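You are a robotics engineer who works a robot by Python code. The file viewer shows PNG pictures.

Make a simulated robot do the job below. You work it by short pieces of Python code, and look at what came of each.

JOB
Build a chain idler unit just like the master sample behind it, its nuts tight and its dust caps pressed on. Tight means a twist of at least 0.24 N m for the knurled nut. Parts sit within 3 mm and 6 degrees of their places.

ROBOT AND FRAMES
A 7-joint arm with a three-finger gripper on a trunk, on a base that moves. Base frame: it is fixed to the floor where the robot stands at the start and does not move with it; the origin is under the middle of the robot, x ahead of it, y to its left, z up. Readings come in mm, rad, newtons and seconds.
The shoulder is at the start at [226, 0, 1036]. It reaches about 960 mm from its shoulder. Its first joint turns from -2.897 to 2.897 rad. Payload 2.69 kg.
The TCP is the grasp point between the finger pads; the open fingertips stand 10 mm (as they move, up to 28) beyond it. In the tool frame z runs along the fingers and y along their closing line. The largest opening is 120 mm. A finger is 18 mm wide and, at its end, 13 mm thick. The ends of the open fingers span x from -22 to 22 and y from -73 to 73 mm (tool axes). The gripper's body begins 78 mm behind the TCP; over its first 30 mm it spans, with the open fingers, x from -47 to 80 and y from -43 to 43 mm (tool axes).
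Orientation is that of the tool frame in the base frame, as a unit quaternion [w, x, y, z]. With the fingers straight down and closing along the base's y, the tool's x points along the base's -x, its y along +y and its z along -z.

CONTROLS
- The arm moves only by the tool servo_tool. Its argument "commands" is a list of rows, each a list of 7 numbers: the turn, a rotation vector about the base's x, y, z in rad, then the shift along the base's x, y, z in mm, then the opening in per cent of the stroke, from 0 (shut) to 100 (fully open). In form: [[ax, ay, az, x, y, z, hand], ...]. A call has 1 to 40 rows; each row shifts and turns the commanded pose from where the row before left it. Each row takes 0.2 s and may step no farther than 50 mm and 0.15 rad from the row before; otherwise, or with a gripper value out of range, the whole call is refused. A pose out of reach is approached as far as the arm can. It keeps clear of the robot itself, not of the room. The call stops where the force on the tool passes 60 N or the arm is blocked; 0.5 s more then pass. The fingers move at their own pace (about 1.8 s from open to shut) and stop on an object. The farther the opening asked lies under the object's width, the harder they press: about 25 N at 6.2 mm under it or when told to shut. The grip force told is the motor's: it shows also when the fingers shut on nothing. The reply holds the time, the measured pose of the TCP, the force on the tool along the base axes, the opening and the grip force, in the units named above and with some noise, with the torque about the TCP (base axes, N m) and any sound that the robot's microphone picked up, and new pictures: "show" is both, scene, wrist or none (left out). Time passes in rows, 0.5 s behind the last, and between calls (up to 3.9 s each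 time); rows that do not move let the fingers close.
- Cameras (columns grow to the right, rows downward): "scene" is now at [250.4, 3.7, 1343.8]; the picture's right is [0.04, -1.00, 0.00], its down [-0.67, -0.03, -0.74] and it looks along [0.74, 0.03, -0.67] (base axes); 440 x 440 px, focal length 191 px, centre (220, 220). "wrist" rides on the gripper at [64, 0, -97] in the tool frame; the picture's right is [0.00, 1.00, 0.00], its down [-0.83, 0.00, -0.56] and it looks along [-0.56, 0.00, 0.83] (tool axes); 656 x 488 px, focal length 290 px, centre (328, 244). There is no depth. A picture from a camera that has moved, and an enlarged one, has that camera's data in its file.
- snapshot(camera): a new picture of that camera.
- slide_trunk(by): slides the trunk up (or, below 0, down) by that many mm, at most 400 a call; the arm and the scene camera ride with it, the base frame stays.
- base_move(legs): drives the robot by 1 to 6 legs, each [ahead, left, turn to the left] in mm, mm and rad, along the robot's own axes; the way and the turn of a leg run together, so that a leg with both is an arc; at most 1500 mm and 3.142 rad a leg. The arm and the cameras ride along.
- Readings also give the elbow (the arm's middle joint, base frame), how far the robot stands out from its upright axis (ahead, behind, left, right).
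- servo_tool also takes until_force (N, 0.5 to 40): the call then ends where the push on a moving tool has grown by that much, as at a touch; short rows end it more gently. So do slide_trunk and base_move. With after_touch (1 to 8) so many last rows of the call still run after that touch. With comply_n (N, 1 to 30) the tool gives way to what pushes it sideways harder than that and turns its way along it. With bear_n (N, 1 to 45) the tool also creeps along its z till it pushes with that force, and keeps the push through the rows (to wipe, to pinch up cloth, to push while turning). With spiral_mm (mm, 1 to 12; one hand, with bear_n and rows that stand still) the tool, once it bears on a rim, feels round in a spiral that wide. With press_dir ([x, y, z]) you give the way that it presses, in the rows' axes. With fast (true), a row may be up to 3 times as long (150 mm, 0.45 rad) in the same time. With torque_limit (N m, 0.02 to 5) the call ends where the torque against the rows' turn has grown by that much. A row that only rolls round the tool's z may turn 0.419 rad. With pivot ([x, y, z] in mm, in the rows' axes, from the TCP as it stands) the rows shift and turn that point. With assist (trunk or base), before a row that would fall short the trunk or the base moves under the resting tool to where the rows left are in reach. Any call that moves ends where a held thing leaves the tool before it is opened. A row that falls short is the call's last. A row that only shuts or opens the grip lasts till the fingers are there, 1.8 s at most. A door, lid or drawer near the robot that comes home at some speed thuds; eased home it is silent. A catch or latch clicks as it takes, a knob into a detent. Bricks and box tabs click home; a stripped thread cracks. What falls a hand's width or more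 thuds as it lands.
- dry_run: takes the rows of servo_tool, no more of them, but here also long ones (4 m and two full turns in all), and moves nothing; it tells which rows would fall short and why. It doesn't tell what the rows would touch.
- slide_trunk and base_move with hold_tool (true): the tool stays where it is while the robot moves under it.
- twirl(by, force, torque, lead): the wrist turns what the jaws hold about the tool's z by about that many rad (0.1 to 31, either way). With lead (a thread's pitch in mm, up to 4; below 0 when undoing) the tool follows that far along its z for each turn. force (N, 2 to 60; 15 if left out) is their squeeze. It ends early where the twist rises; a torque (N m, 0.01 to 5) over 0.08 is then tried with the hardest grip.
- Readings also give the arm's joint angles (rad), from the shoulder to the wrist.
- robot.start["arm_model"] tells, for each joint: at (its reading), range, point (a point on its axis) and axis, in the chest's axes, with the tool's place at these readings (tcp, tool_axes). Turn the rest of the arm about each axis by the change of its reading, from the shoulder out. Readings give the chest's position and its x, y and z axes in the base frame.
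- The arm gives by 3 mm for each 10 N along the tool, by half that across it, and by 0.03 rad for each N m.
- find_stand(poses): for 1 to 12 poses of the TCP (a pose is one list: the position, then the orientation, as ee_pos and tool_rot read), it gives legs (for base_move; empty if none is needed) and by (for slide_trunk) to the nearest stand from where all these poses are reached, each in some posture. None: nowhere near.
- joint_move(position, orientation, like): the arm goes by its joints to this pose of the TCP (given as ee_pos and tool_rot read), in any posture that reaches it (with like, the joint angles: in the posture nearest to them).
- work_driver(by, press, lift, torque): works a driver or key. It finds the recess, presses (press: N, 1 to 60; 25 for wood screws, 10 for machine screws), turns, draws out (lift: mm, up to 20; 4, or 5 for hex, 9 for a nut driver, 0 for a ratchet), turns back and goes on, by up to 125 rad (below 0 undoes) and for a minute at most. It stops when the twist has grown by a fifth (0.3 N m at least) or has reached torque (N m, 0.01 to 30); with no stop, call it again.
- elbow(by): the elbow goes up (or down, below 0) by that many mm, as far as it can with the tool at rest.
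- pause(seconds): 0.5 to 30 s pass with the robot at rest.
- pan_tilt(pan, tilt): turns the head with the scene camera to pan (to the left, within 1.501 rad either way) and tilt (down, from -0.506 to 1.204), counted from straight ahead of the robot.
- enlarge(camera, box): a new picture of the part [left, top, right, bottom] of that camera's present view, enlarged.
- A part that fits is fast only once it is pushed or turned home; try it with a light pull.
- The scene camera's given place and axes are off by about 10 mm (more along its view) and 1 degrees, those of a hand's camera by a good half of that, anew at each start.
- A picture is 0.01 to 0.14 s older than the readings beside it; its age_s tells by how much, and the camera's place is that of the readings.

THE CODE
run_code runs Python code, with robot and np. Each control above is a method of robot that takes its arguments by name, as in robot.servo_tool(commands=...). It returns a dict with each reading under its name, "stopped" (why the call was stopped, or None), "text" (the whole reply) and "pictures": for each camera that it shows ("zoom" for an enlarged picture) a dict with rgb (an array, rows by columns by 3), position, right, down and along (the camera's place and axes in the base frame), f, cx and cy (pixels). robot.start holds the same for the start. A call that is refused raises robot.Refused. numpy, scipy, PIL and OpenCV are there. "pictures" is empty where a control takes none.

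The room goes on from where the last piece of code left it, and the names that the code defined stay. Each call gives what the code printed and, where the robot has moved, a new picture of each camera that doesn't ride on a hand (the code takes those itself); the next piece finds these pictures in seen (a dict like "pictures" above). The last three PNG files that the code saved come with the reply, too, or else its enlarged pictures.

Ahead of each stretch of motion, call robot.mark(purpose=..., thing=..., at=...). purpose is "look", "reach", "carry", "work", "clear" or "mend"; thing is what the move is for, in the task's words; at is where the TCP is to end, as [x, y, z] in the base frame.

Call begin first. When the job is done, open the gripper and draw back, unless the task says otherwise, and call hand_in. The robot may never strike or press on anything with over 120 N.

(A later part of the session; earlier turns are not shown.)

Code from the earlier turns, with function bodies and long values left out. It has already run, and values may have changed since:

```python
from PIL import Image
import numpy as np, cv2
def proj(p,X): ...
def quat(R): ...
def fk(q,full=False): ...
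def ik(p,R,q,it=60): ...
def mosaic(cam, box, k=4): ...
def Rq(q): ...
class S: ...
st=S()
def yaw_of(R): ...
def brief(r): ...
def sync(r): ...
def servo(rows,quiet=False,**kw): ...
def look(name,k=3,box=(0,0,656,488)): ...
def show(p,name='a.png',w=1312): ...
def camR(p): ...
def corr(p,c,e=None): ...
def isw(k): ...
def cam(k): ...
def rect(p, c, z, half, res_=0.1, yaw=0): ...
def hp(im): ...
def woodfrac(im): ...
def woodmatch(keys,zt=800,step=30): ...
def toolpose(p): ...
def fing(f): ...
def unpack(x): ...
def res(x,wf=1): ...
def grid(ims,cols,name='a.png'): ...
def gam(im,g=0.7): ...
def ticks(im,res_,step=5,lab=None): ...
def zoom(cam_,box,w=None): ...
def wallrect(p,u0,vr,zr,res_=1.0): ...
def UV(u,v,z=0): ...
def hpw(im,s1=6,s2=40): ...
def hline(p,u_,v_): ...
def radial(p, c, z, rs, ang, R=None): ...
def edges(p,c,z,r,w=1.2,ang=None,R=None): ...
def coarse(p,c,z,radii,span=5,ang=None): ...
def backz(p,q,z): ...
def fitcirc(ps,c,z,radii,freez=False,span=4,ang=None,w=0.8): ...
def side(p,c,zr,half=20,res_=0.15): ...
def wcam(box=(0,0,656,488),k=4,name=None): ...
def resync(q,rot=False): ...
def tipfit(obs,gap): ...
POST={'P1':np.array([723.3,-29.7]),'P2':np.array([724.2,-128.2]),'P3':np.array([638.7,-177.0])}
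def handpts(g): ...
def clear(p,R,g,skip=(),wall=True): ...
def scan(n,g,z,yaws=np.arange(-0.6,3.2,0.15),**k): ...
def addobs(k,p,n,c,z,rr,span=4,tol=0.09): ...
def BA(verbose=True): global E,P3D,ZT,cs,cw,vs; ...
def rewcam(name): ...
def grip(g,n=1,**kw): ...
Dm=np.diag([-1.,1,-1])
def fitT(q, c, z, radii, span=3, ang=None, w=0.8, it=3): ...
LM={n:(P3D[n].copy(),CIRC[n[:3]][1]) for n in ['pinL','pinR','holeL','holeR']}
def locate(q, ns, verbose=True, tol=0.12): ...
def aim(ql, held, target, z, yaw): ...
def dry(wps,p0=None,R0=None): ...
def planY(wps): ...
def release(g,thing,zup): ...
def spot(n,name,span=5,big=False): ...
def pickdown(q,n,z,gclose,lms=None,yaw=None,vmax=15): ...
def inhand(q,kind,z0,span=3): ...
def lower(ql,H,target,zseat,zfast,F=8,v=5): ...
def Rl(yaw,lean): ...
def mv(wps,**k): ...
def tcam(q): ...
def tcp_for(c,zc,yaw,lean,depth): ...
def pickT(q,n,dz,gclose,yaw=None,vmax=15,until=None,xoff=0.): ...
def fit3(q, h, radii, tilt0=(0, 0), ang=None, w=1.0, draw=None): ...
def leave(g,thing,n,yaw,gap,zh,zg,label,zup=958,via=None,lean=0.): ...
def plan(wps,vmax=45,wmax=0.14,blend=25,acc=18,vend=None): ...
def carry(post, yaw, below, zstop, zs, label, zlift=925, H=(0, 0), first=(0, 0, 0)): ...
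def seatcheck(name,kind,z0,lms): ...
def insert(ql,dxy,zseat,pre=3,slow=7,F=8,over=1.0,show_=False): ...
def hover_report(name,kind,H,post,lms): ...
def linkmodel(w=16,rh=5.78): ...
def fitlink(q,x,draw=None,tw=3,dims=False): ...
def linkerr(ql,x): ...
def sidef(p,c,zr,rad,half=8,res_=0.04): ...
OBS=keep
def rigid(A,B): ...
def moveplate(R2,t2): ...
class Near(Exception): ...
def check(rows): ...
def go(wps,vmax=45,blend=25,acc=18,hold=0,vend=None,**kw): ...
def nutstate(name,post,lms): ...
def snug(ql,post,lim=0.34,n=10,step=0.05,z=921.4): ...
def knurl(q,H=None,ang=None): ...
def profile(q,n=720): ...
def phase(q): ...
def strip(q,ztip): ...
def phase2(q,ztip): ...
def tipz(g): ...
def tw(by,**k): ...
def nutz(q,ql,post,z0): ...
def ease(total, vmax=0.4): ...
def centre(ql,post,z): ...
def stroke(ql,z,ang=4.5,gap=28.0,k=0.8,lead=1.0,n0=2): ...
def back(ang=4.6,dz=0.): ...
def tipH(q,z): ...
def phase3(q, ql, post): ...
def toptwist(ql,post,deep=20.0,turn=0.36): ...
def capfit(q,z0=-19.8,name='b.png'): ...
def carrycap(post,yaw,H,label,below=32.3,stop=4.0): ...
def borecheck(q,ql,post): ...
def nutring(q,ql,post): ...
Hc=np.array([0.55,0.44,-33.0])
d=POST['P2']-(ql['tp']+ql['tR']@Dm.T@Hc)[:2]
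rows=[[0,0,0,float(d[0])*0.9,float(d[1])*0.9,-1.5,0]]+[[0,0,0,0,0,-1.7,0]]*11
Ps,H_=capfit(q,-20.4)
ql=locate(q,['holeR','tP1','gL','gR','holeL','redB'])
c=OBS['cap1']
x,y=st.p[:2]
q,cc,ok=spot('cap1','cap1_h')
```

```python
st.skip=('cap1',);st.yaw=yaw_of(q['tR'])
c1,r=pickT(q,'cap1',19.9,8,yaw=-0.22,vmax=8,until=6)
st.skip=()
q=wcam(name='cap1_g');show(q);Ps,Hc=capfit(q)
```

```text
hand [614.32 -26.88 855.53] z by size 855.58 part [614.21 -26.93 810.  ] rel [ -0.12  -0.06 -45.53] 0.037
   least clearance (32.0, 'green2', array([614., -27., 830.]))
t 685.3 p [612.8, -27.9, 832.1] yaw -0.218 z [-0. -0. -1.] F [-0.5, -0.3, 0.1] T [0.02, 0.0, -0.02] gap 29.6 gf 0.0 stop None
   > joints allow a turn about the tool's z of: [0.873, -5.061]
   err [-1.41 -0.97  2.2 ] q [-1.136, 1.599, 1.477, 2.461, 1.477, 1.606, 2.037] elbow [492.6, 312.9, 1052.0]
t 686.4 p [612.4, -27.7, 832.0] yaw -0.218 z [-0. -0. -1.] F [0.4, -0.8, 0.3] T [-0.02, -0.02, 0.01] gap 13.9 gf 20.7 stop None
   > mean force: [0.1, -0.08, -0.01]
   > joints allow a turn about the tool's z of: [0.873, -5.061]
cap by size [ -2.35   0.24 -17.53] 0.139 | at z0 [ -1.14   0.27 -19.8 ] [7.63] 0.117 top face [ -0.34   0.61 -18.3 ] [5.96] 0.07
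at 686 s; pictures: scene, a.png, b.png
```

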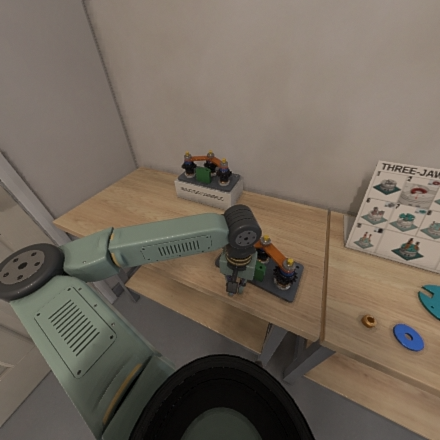

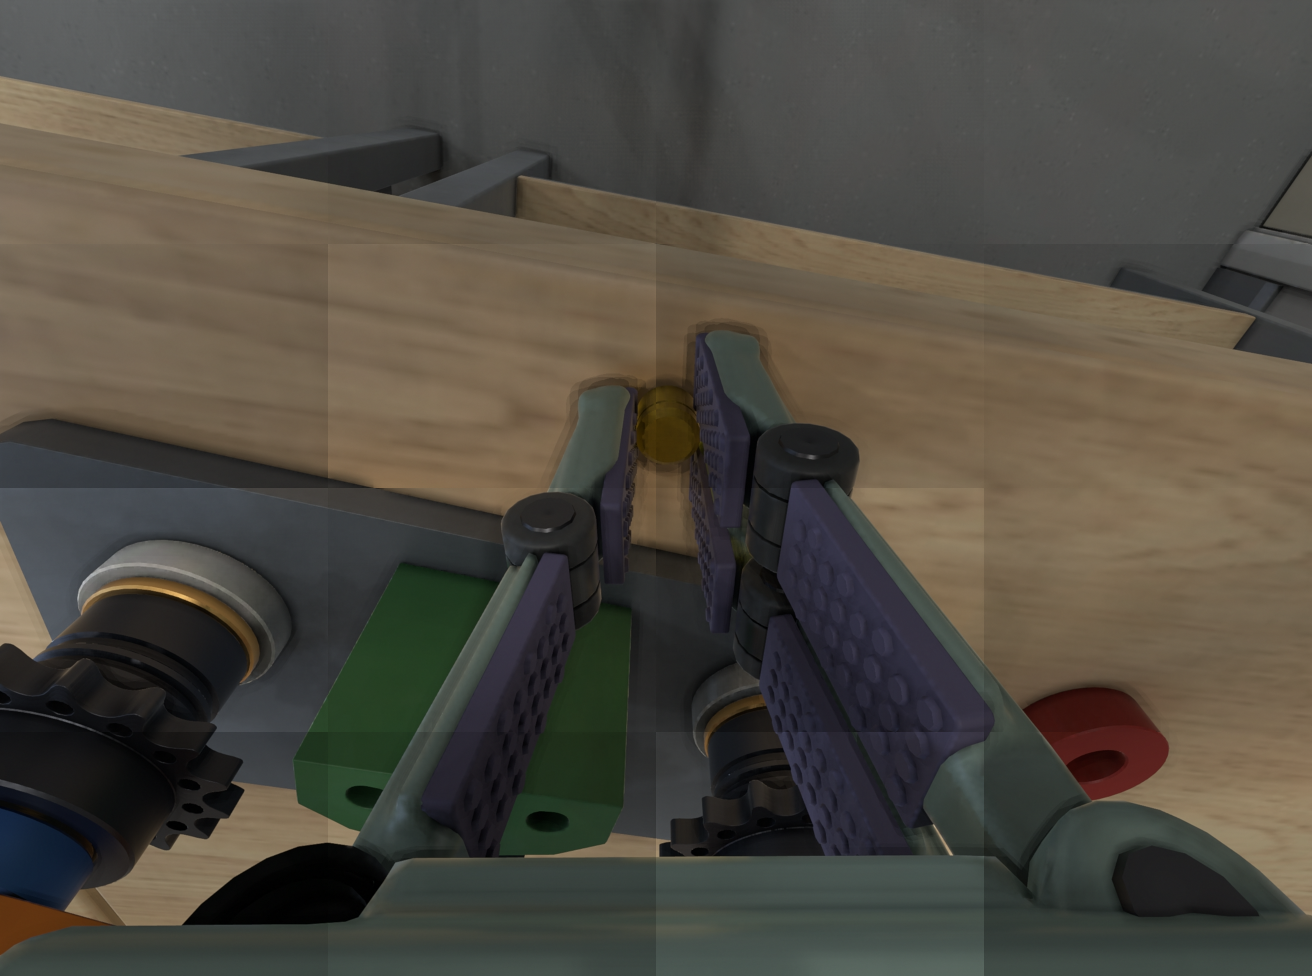

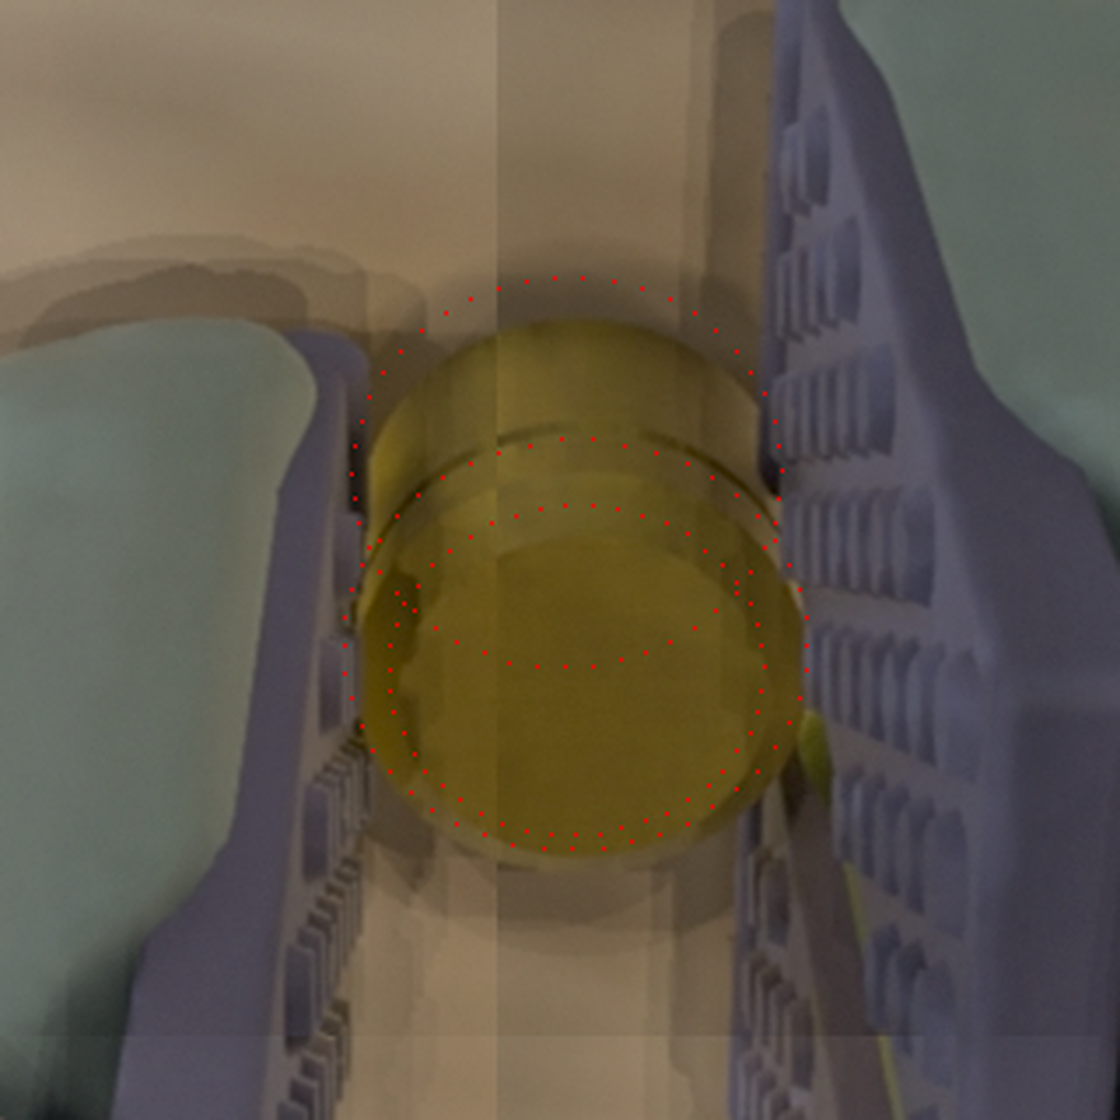

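```python
st.p=np.array([613.2,-27.2,831.2]);st.R=q['tR'].copy();st.yaw=yaw_of(st.R)
st.skip=('P1',);Hc=np.array([0.65,0.58,-33.7])
r=carrycap('P1',-0.15,Hc,'third dust cap',below=33.7,stop=5)
q=wcam(name='cap1_p');show(q);Ps,H_=capfit(q,-21.2)
ql=locate(q,['gL','gR','holeL','redB','redA','holeR'])
print('cap',ql['tp']+ql['tR']@Dm.T@Hc,POST['P1']);nutring(q,ql,'P1')
```

```text
least clearance (21.2, 'nutP1', array([718., -16., 953.]))
t 688.9 p [719.9, -17.3, 954.6] yaw -0.162 z [ 0.  0. -1.] F [0.5, 0.0, 0.0] T [-0.02, -0.01, 0.02] gap 13.9 gf 20.9 stop None
   > joints allow a turn about the tool's z of: [0.873, -5.236]
   err [ 1.82 -1.23  1.5 ] q [-1.016, 1.801, 1.293, 2.04, 1.239, 1.707, 2.225] elbow [521.0, 280.3, 1130.9]
cap by size [  0.78   0.55 -21.54] 0.049 | at z0 [  0.6    0.55 -21.2 ] [7.48] 0.044 top face [  0.64   0.58 -19.7 ] [6.] 0.012
   gL [0.47 0.16] [4.46] 0.048 
   gR [0.48 0.22] [4.46] 0.041 
   holeL [-0.33  0.09] [5.47] 0.124 SKIP
   redB [-0.27 -0.2 ] [23.85 10.24] 0.023 
   redA [-0.57 -0.88] [23.84 10.12] 0.052 
   holeR [-0.44 -2.93] [5.53] 0.253 SKIP
   pose [719.06 -15.82 954.51] shift [-0.43 -0.11  0.64] tilt [0.2  1.99] yaw -0.1569 res 0.6
cap [719.8  -15.28 920.81] [718.81 -15.59]
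at 689 s; pictures: scene, a.png, b.png, c.png
```

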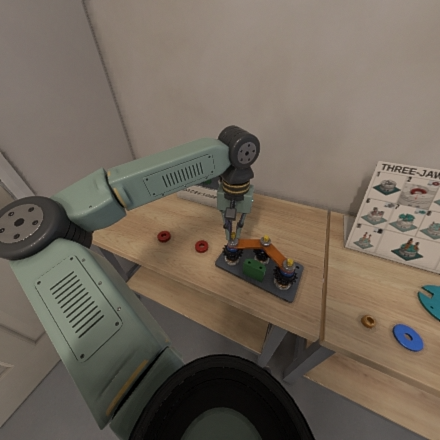

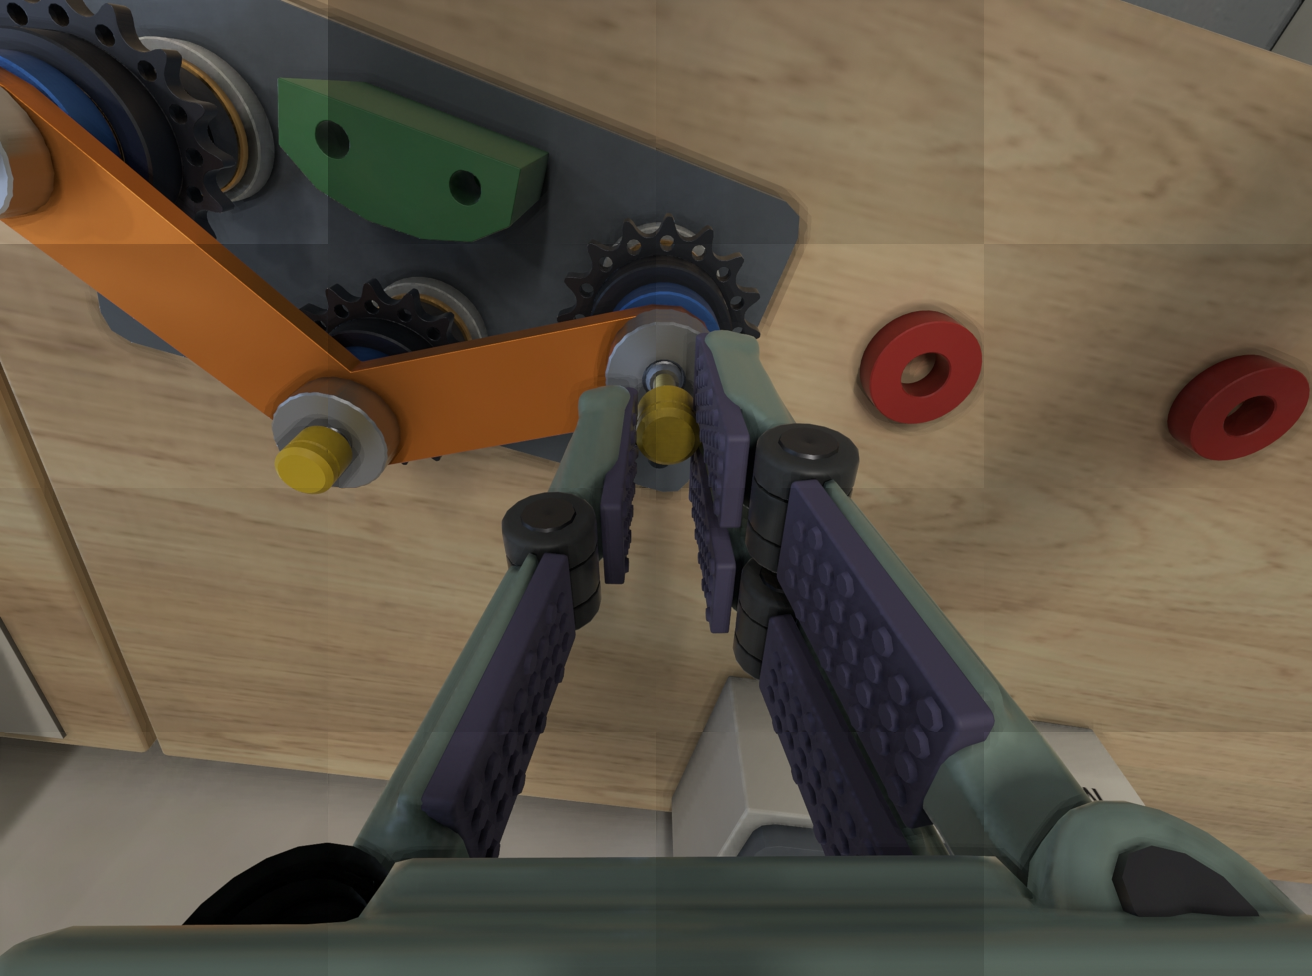

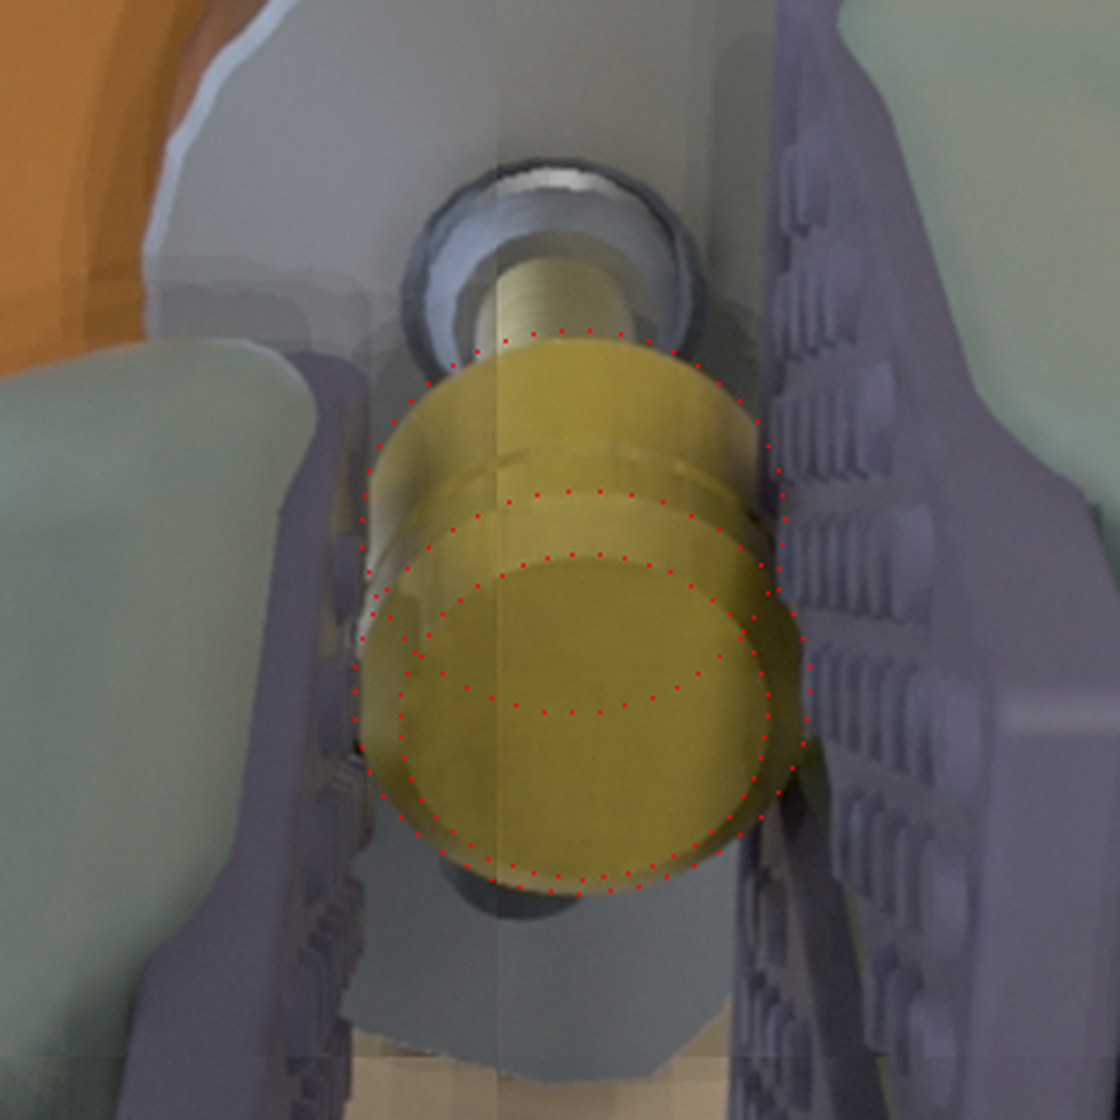

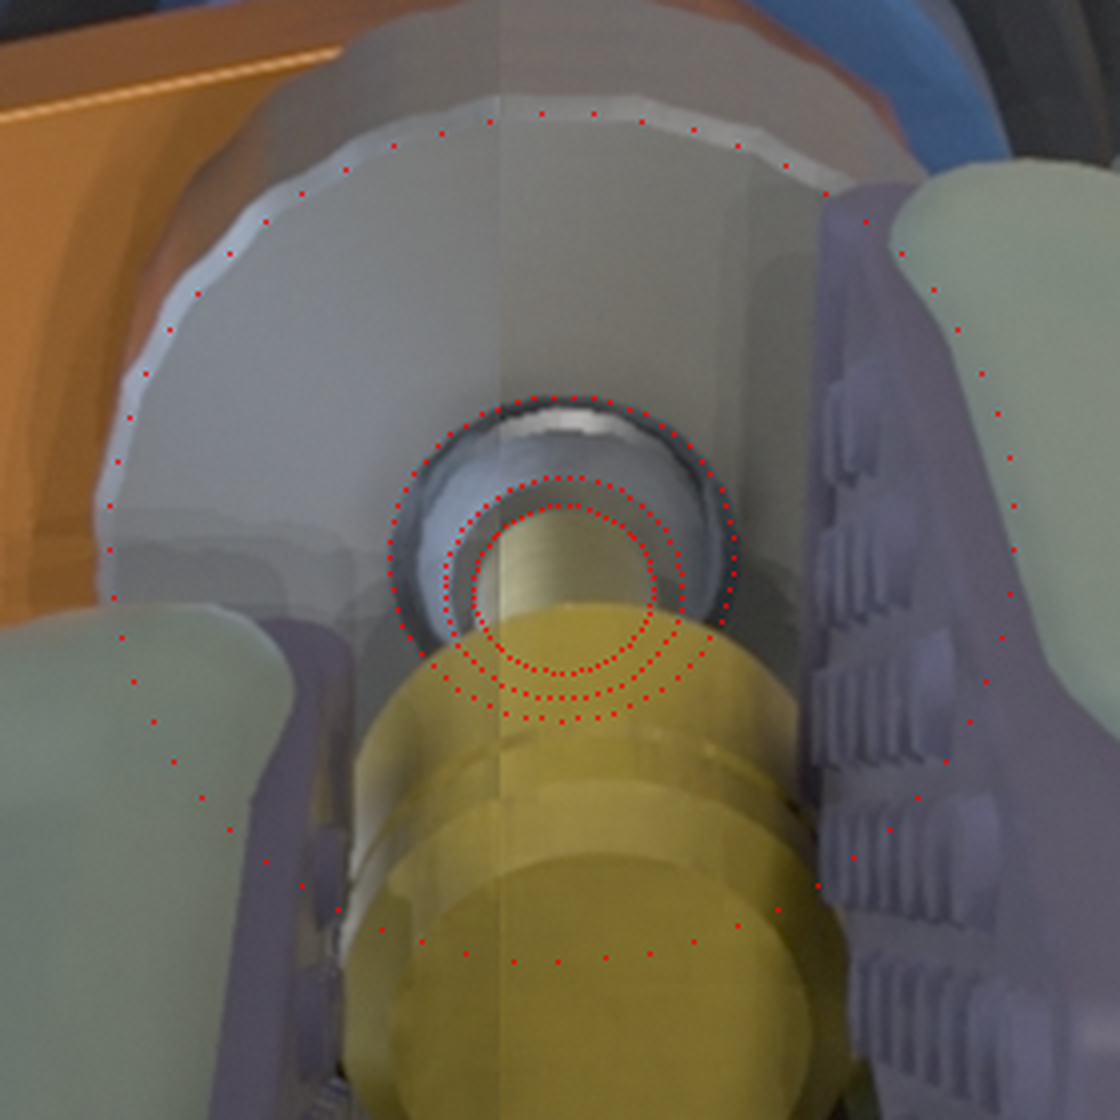

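```python
Hc=np.array([0.8,0.56,-33.8])
d=POST['P1']-(ql['tp']+ql['tR']@Dm.T@Hc)[:2];print(d)
robot.mark(purpose='work',thing='third dust cap',at=[717.9,-16.1,938.8])
rows=[[0,0,0,float(d[0])*0.9,float(d[1])*0.9,-2.5,0]]+[[0,0,0,0,0,-1.8,0]]*12;st.g=0
r=servo(rows,until_force=10)
q=wcam(name='cap1_s');show(q);Ps,H_=capfit(q,-21.2)
ql=locate(q,['gL','gR','redB','redA'])
print('cap bottom',ql['tp']+ql['tR']@Dm.T@(Ps-[0,0,12.5]),POST['P1'])
```

```text
[-1.13 -0.27]
t 691.7 p [717.1, -16.4, 938.3] yaw -0.162 z [ 0.01 -0.   -1.  ] F [1.3, 0.3, -1.4] T [0.02, -0.06, 0.01] gap 13.9 gf 20.3 stop stopped in row 12: the force on the tool changed by as much as was asked; the commanded pose now lies on the row's line, as far along as the tool got
   > joints allow a turn about the tool's z of: [0.873, -5.236]
   > heard: snap
   > stopped in row 12: the force on the tool changed by as much as was asked; the commanded pose now lies on the row's line, as far along as the tool got
cap by size [  0.92   0.61 -21.67] 0.05 | at z0 [  0.66   0.59 -21.2 ] [7.47] 0.044 top face [  0.68   0.62 -19.7 ] [6.] 0.025
   gL [0.65 0.11] [4.47] 0.048 
   gR [0.53 0.08] [4.49] 0.041 
   redB [0.55 0.17] [23.93 10.28] 0.027 
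   redA [ 0.66 -0.01] [23.95 10.15] 0.054 
   pose [717.85 -16.03 939.23] shift [-0.6  -0.15 -0.08] tilt [6.83 1.98] yaw -0.1570 res 0.56
cap bottom [719.09 -15.5  905.08] [718.81 -15.59]
at 692 s; pictures: scene, a.png, b.png
```

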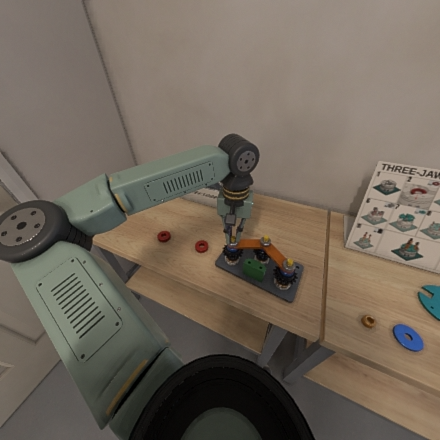

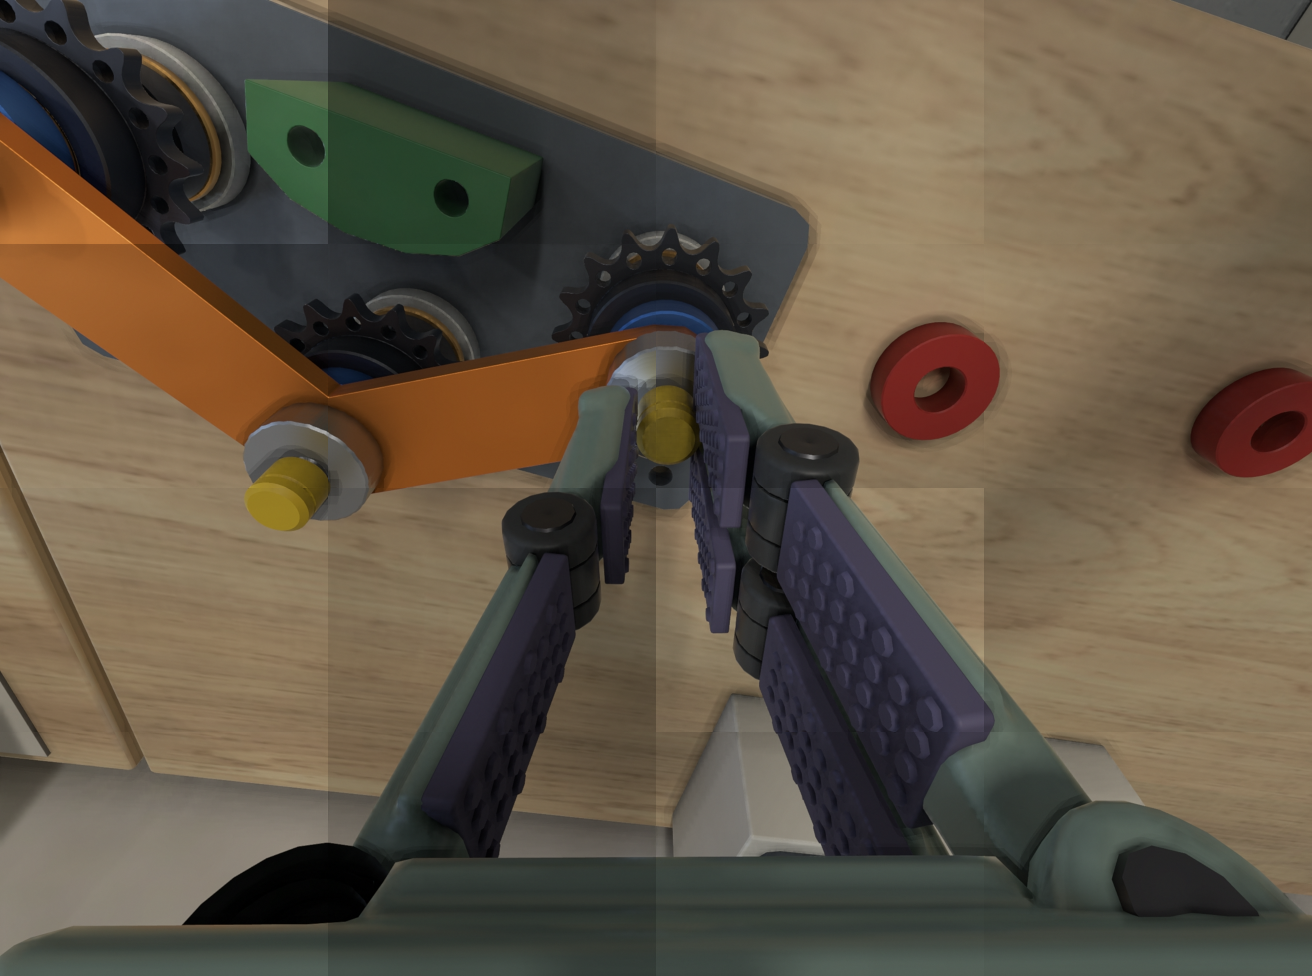

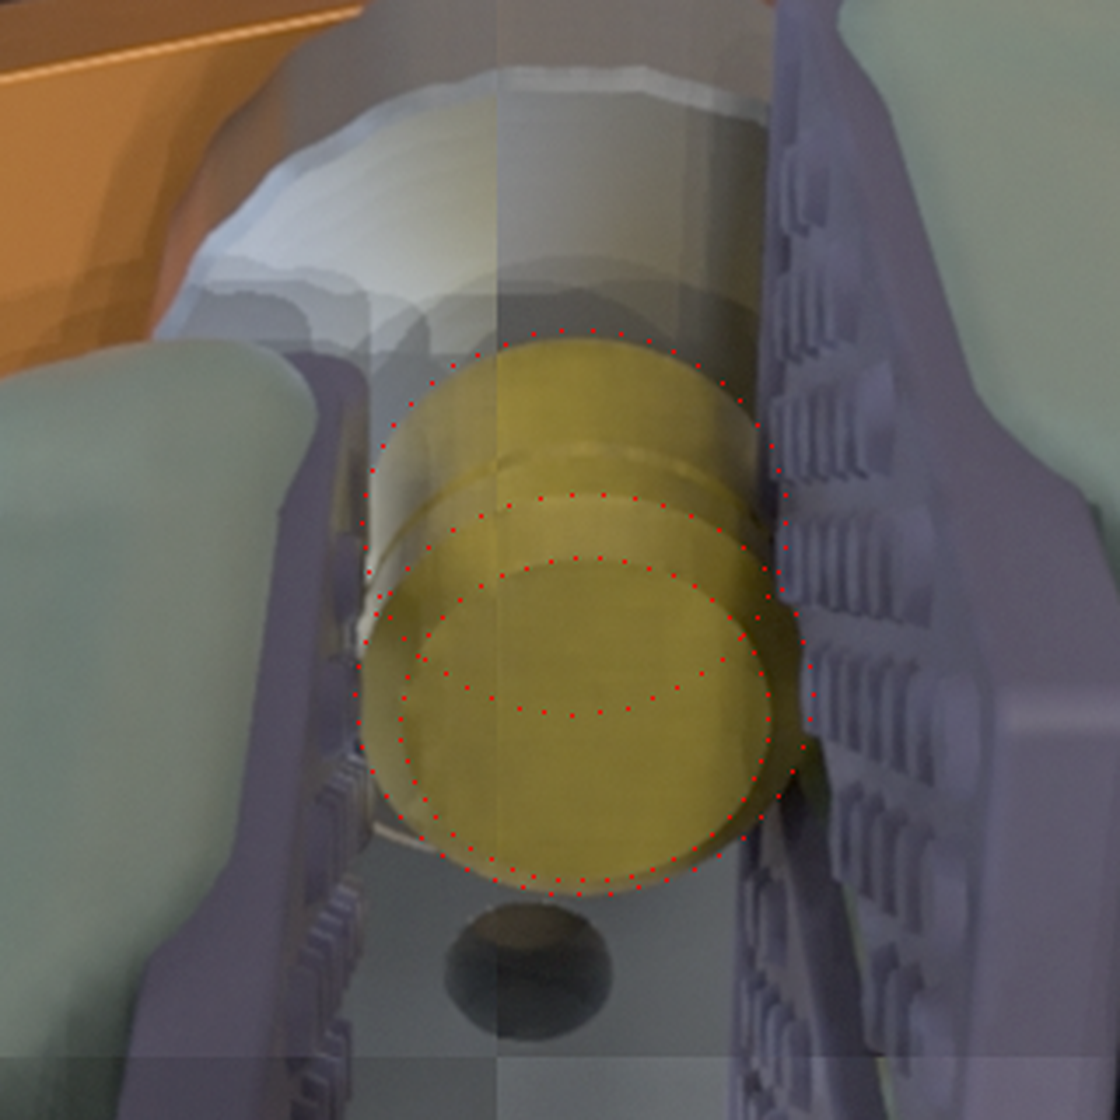

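```python
st.p=ql['tp'].copy();st.R=ql['tR'].copy();st.yaw=yaw_of(st.R);x,y=st.p[:2]
dry([([x,y,985],st.yaw),([640,190,1010],0.4)])
st.skip=('P1','nutP1')
robot.mark(purpose='clear',thing='chain idler unit',at=[640.,190.,1010.])
r=grip(28,quiet=True)
r=mv([([x,y,990],None,34),([640,190,1010],0.4,90)],blend=20)
OBS['capP1']=(*POST['P1'],7.5,919.4)
z=zoom('scene',[210,222,312,308]);show(gam(z['rgb']),'a.png',1200)
z2=zoom('scene',[172,142,250,208]);show(gam(z2['rgb']),'b.png',1200)
q=wcam(name='end');show(q,'c.png')
```

```text
every row is in reach
   least clearance (24.6, 'link2P1', array([718., -16., 947.]))
t 695.1 p [638.6, 189.3, 1012.5] yaw 0.405 z [-0. -0. -1.] F [0.2, 0.0, 0.1] T [0.02, 0.02, 0.0] gap 89.8 gf 0.0 stop None
   > joints allow a turn about the tool's z of: [0.873, -0.698]
   err [-1.4 -0.7  2.5] q [-1.606, 1.838, 1.141, 2.051, 1.119, 1.808, 2.183] elbow [329.2, 344.7, 1147.0]
at 695 s; pictures: scene, a.png, b.png, c.png
```

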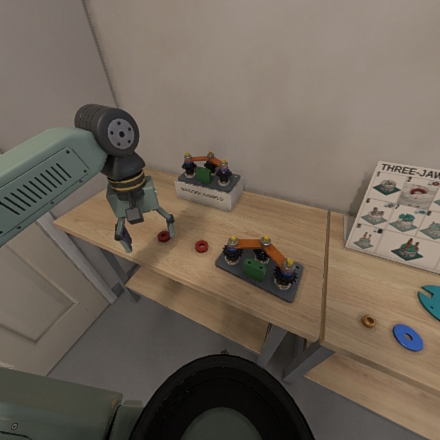

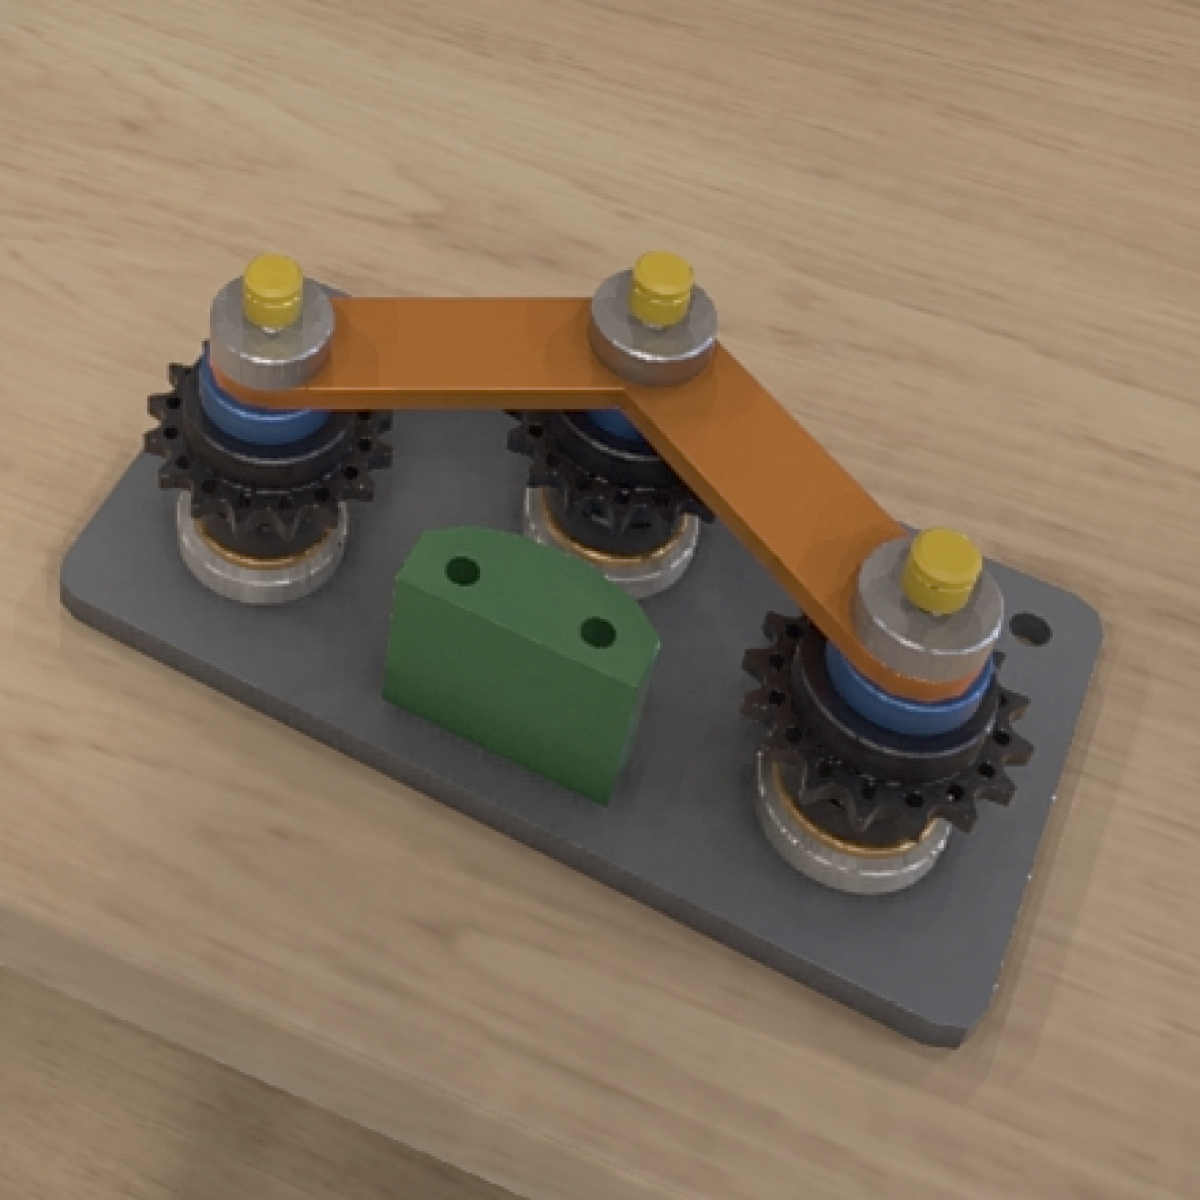

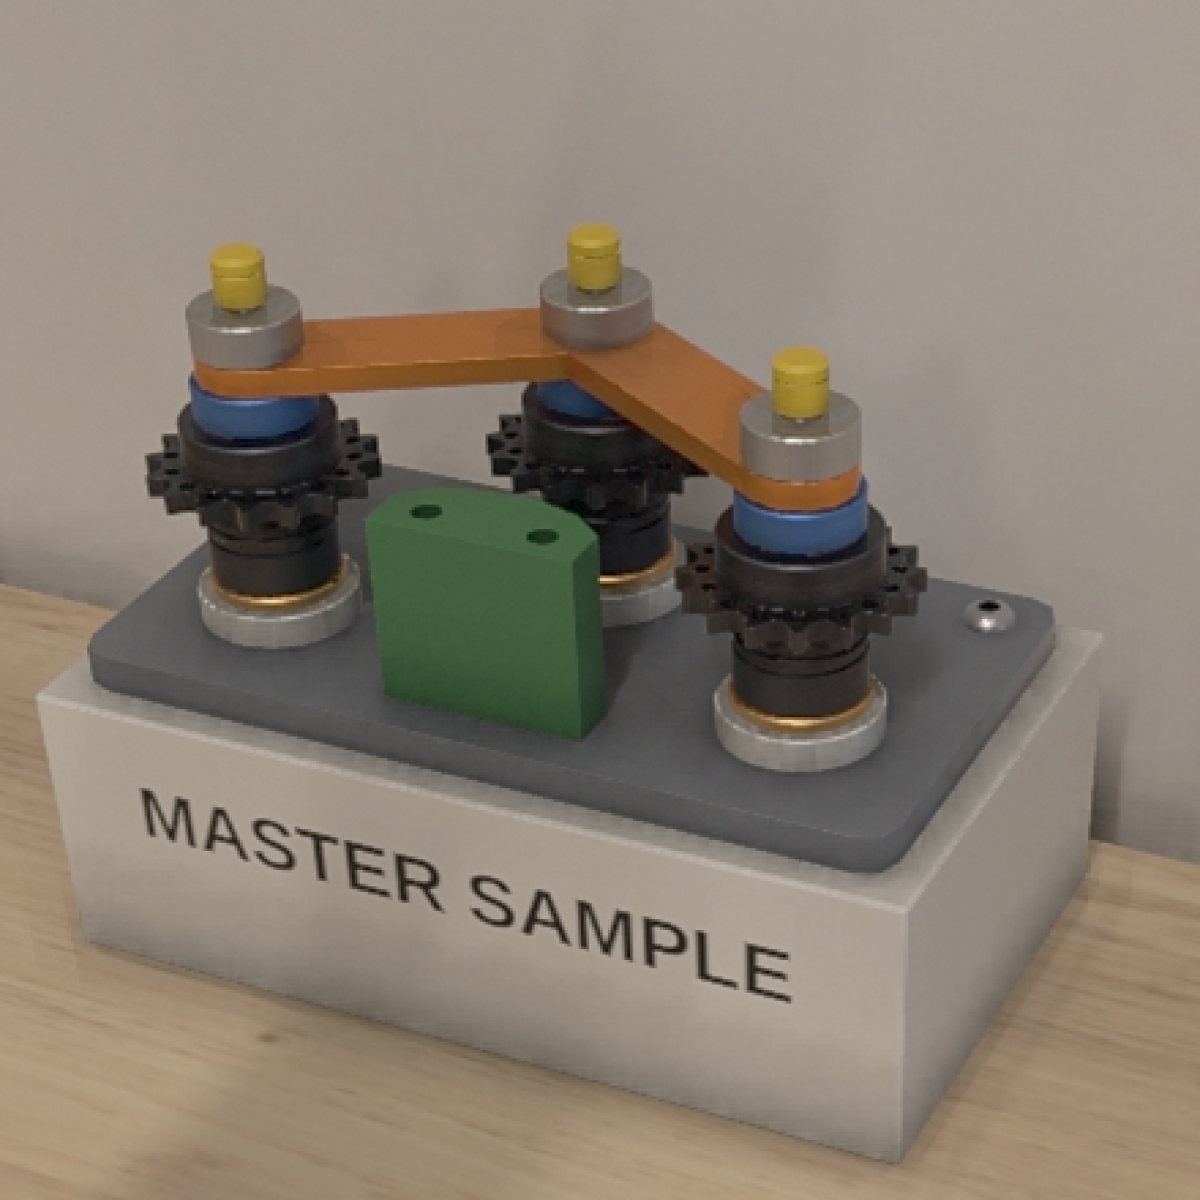

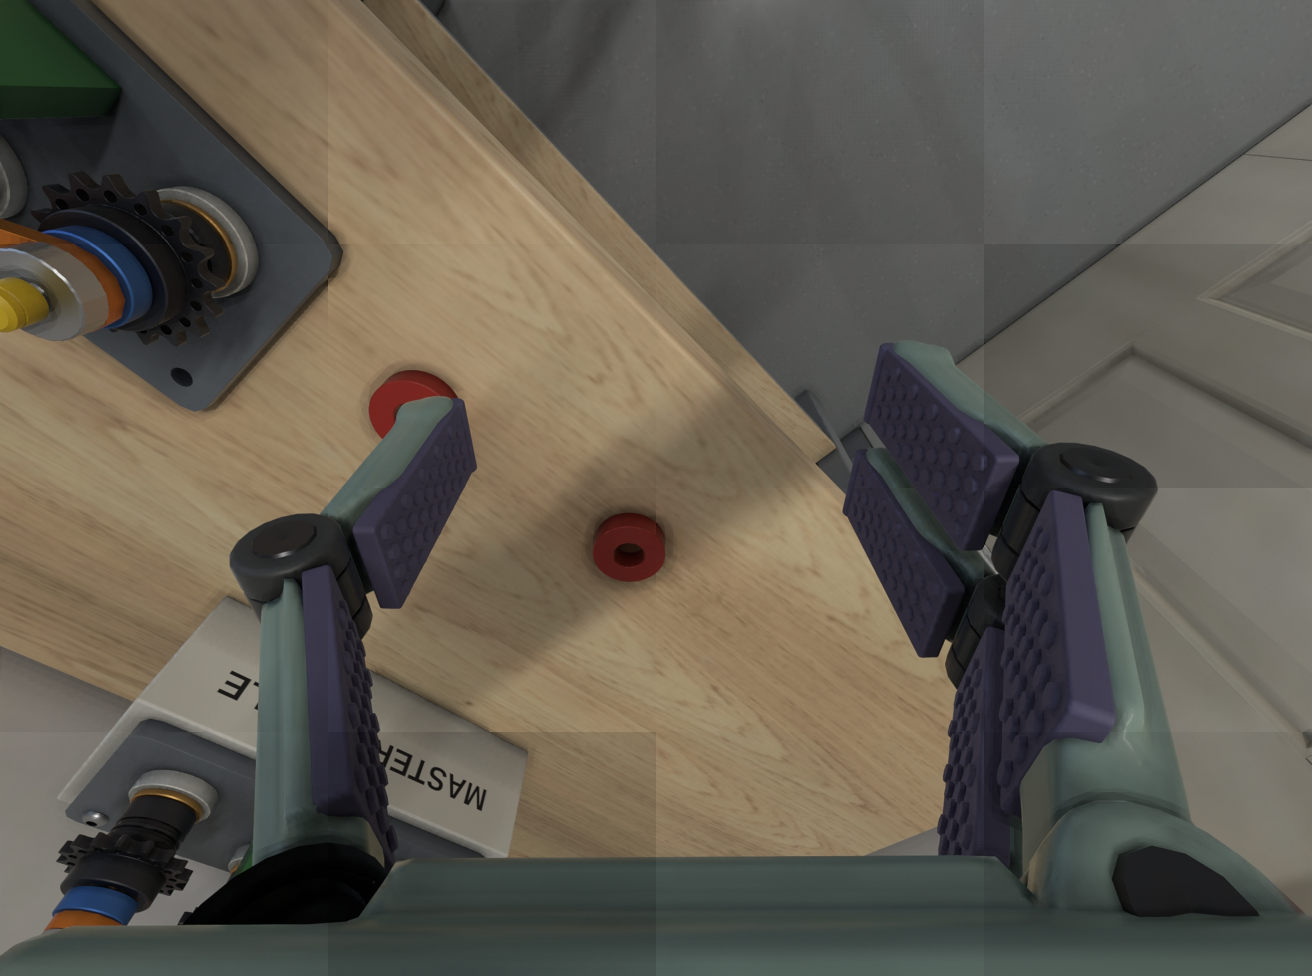

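Request:
hand_in()

```text
Handed in.
```

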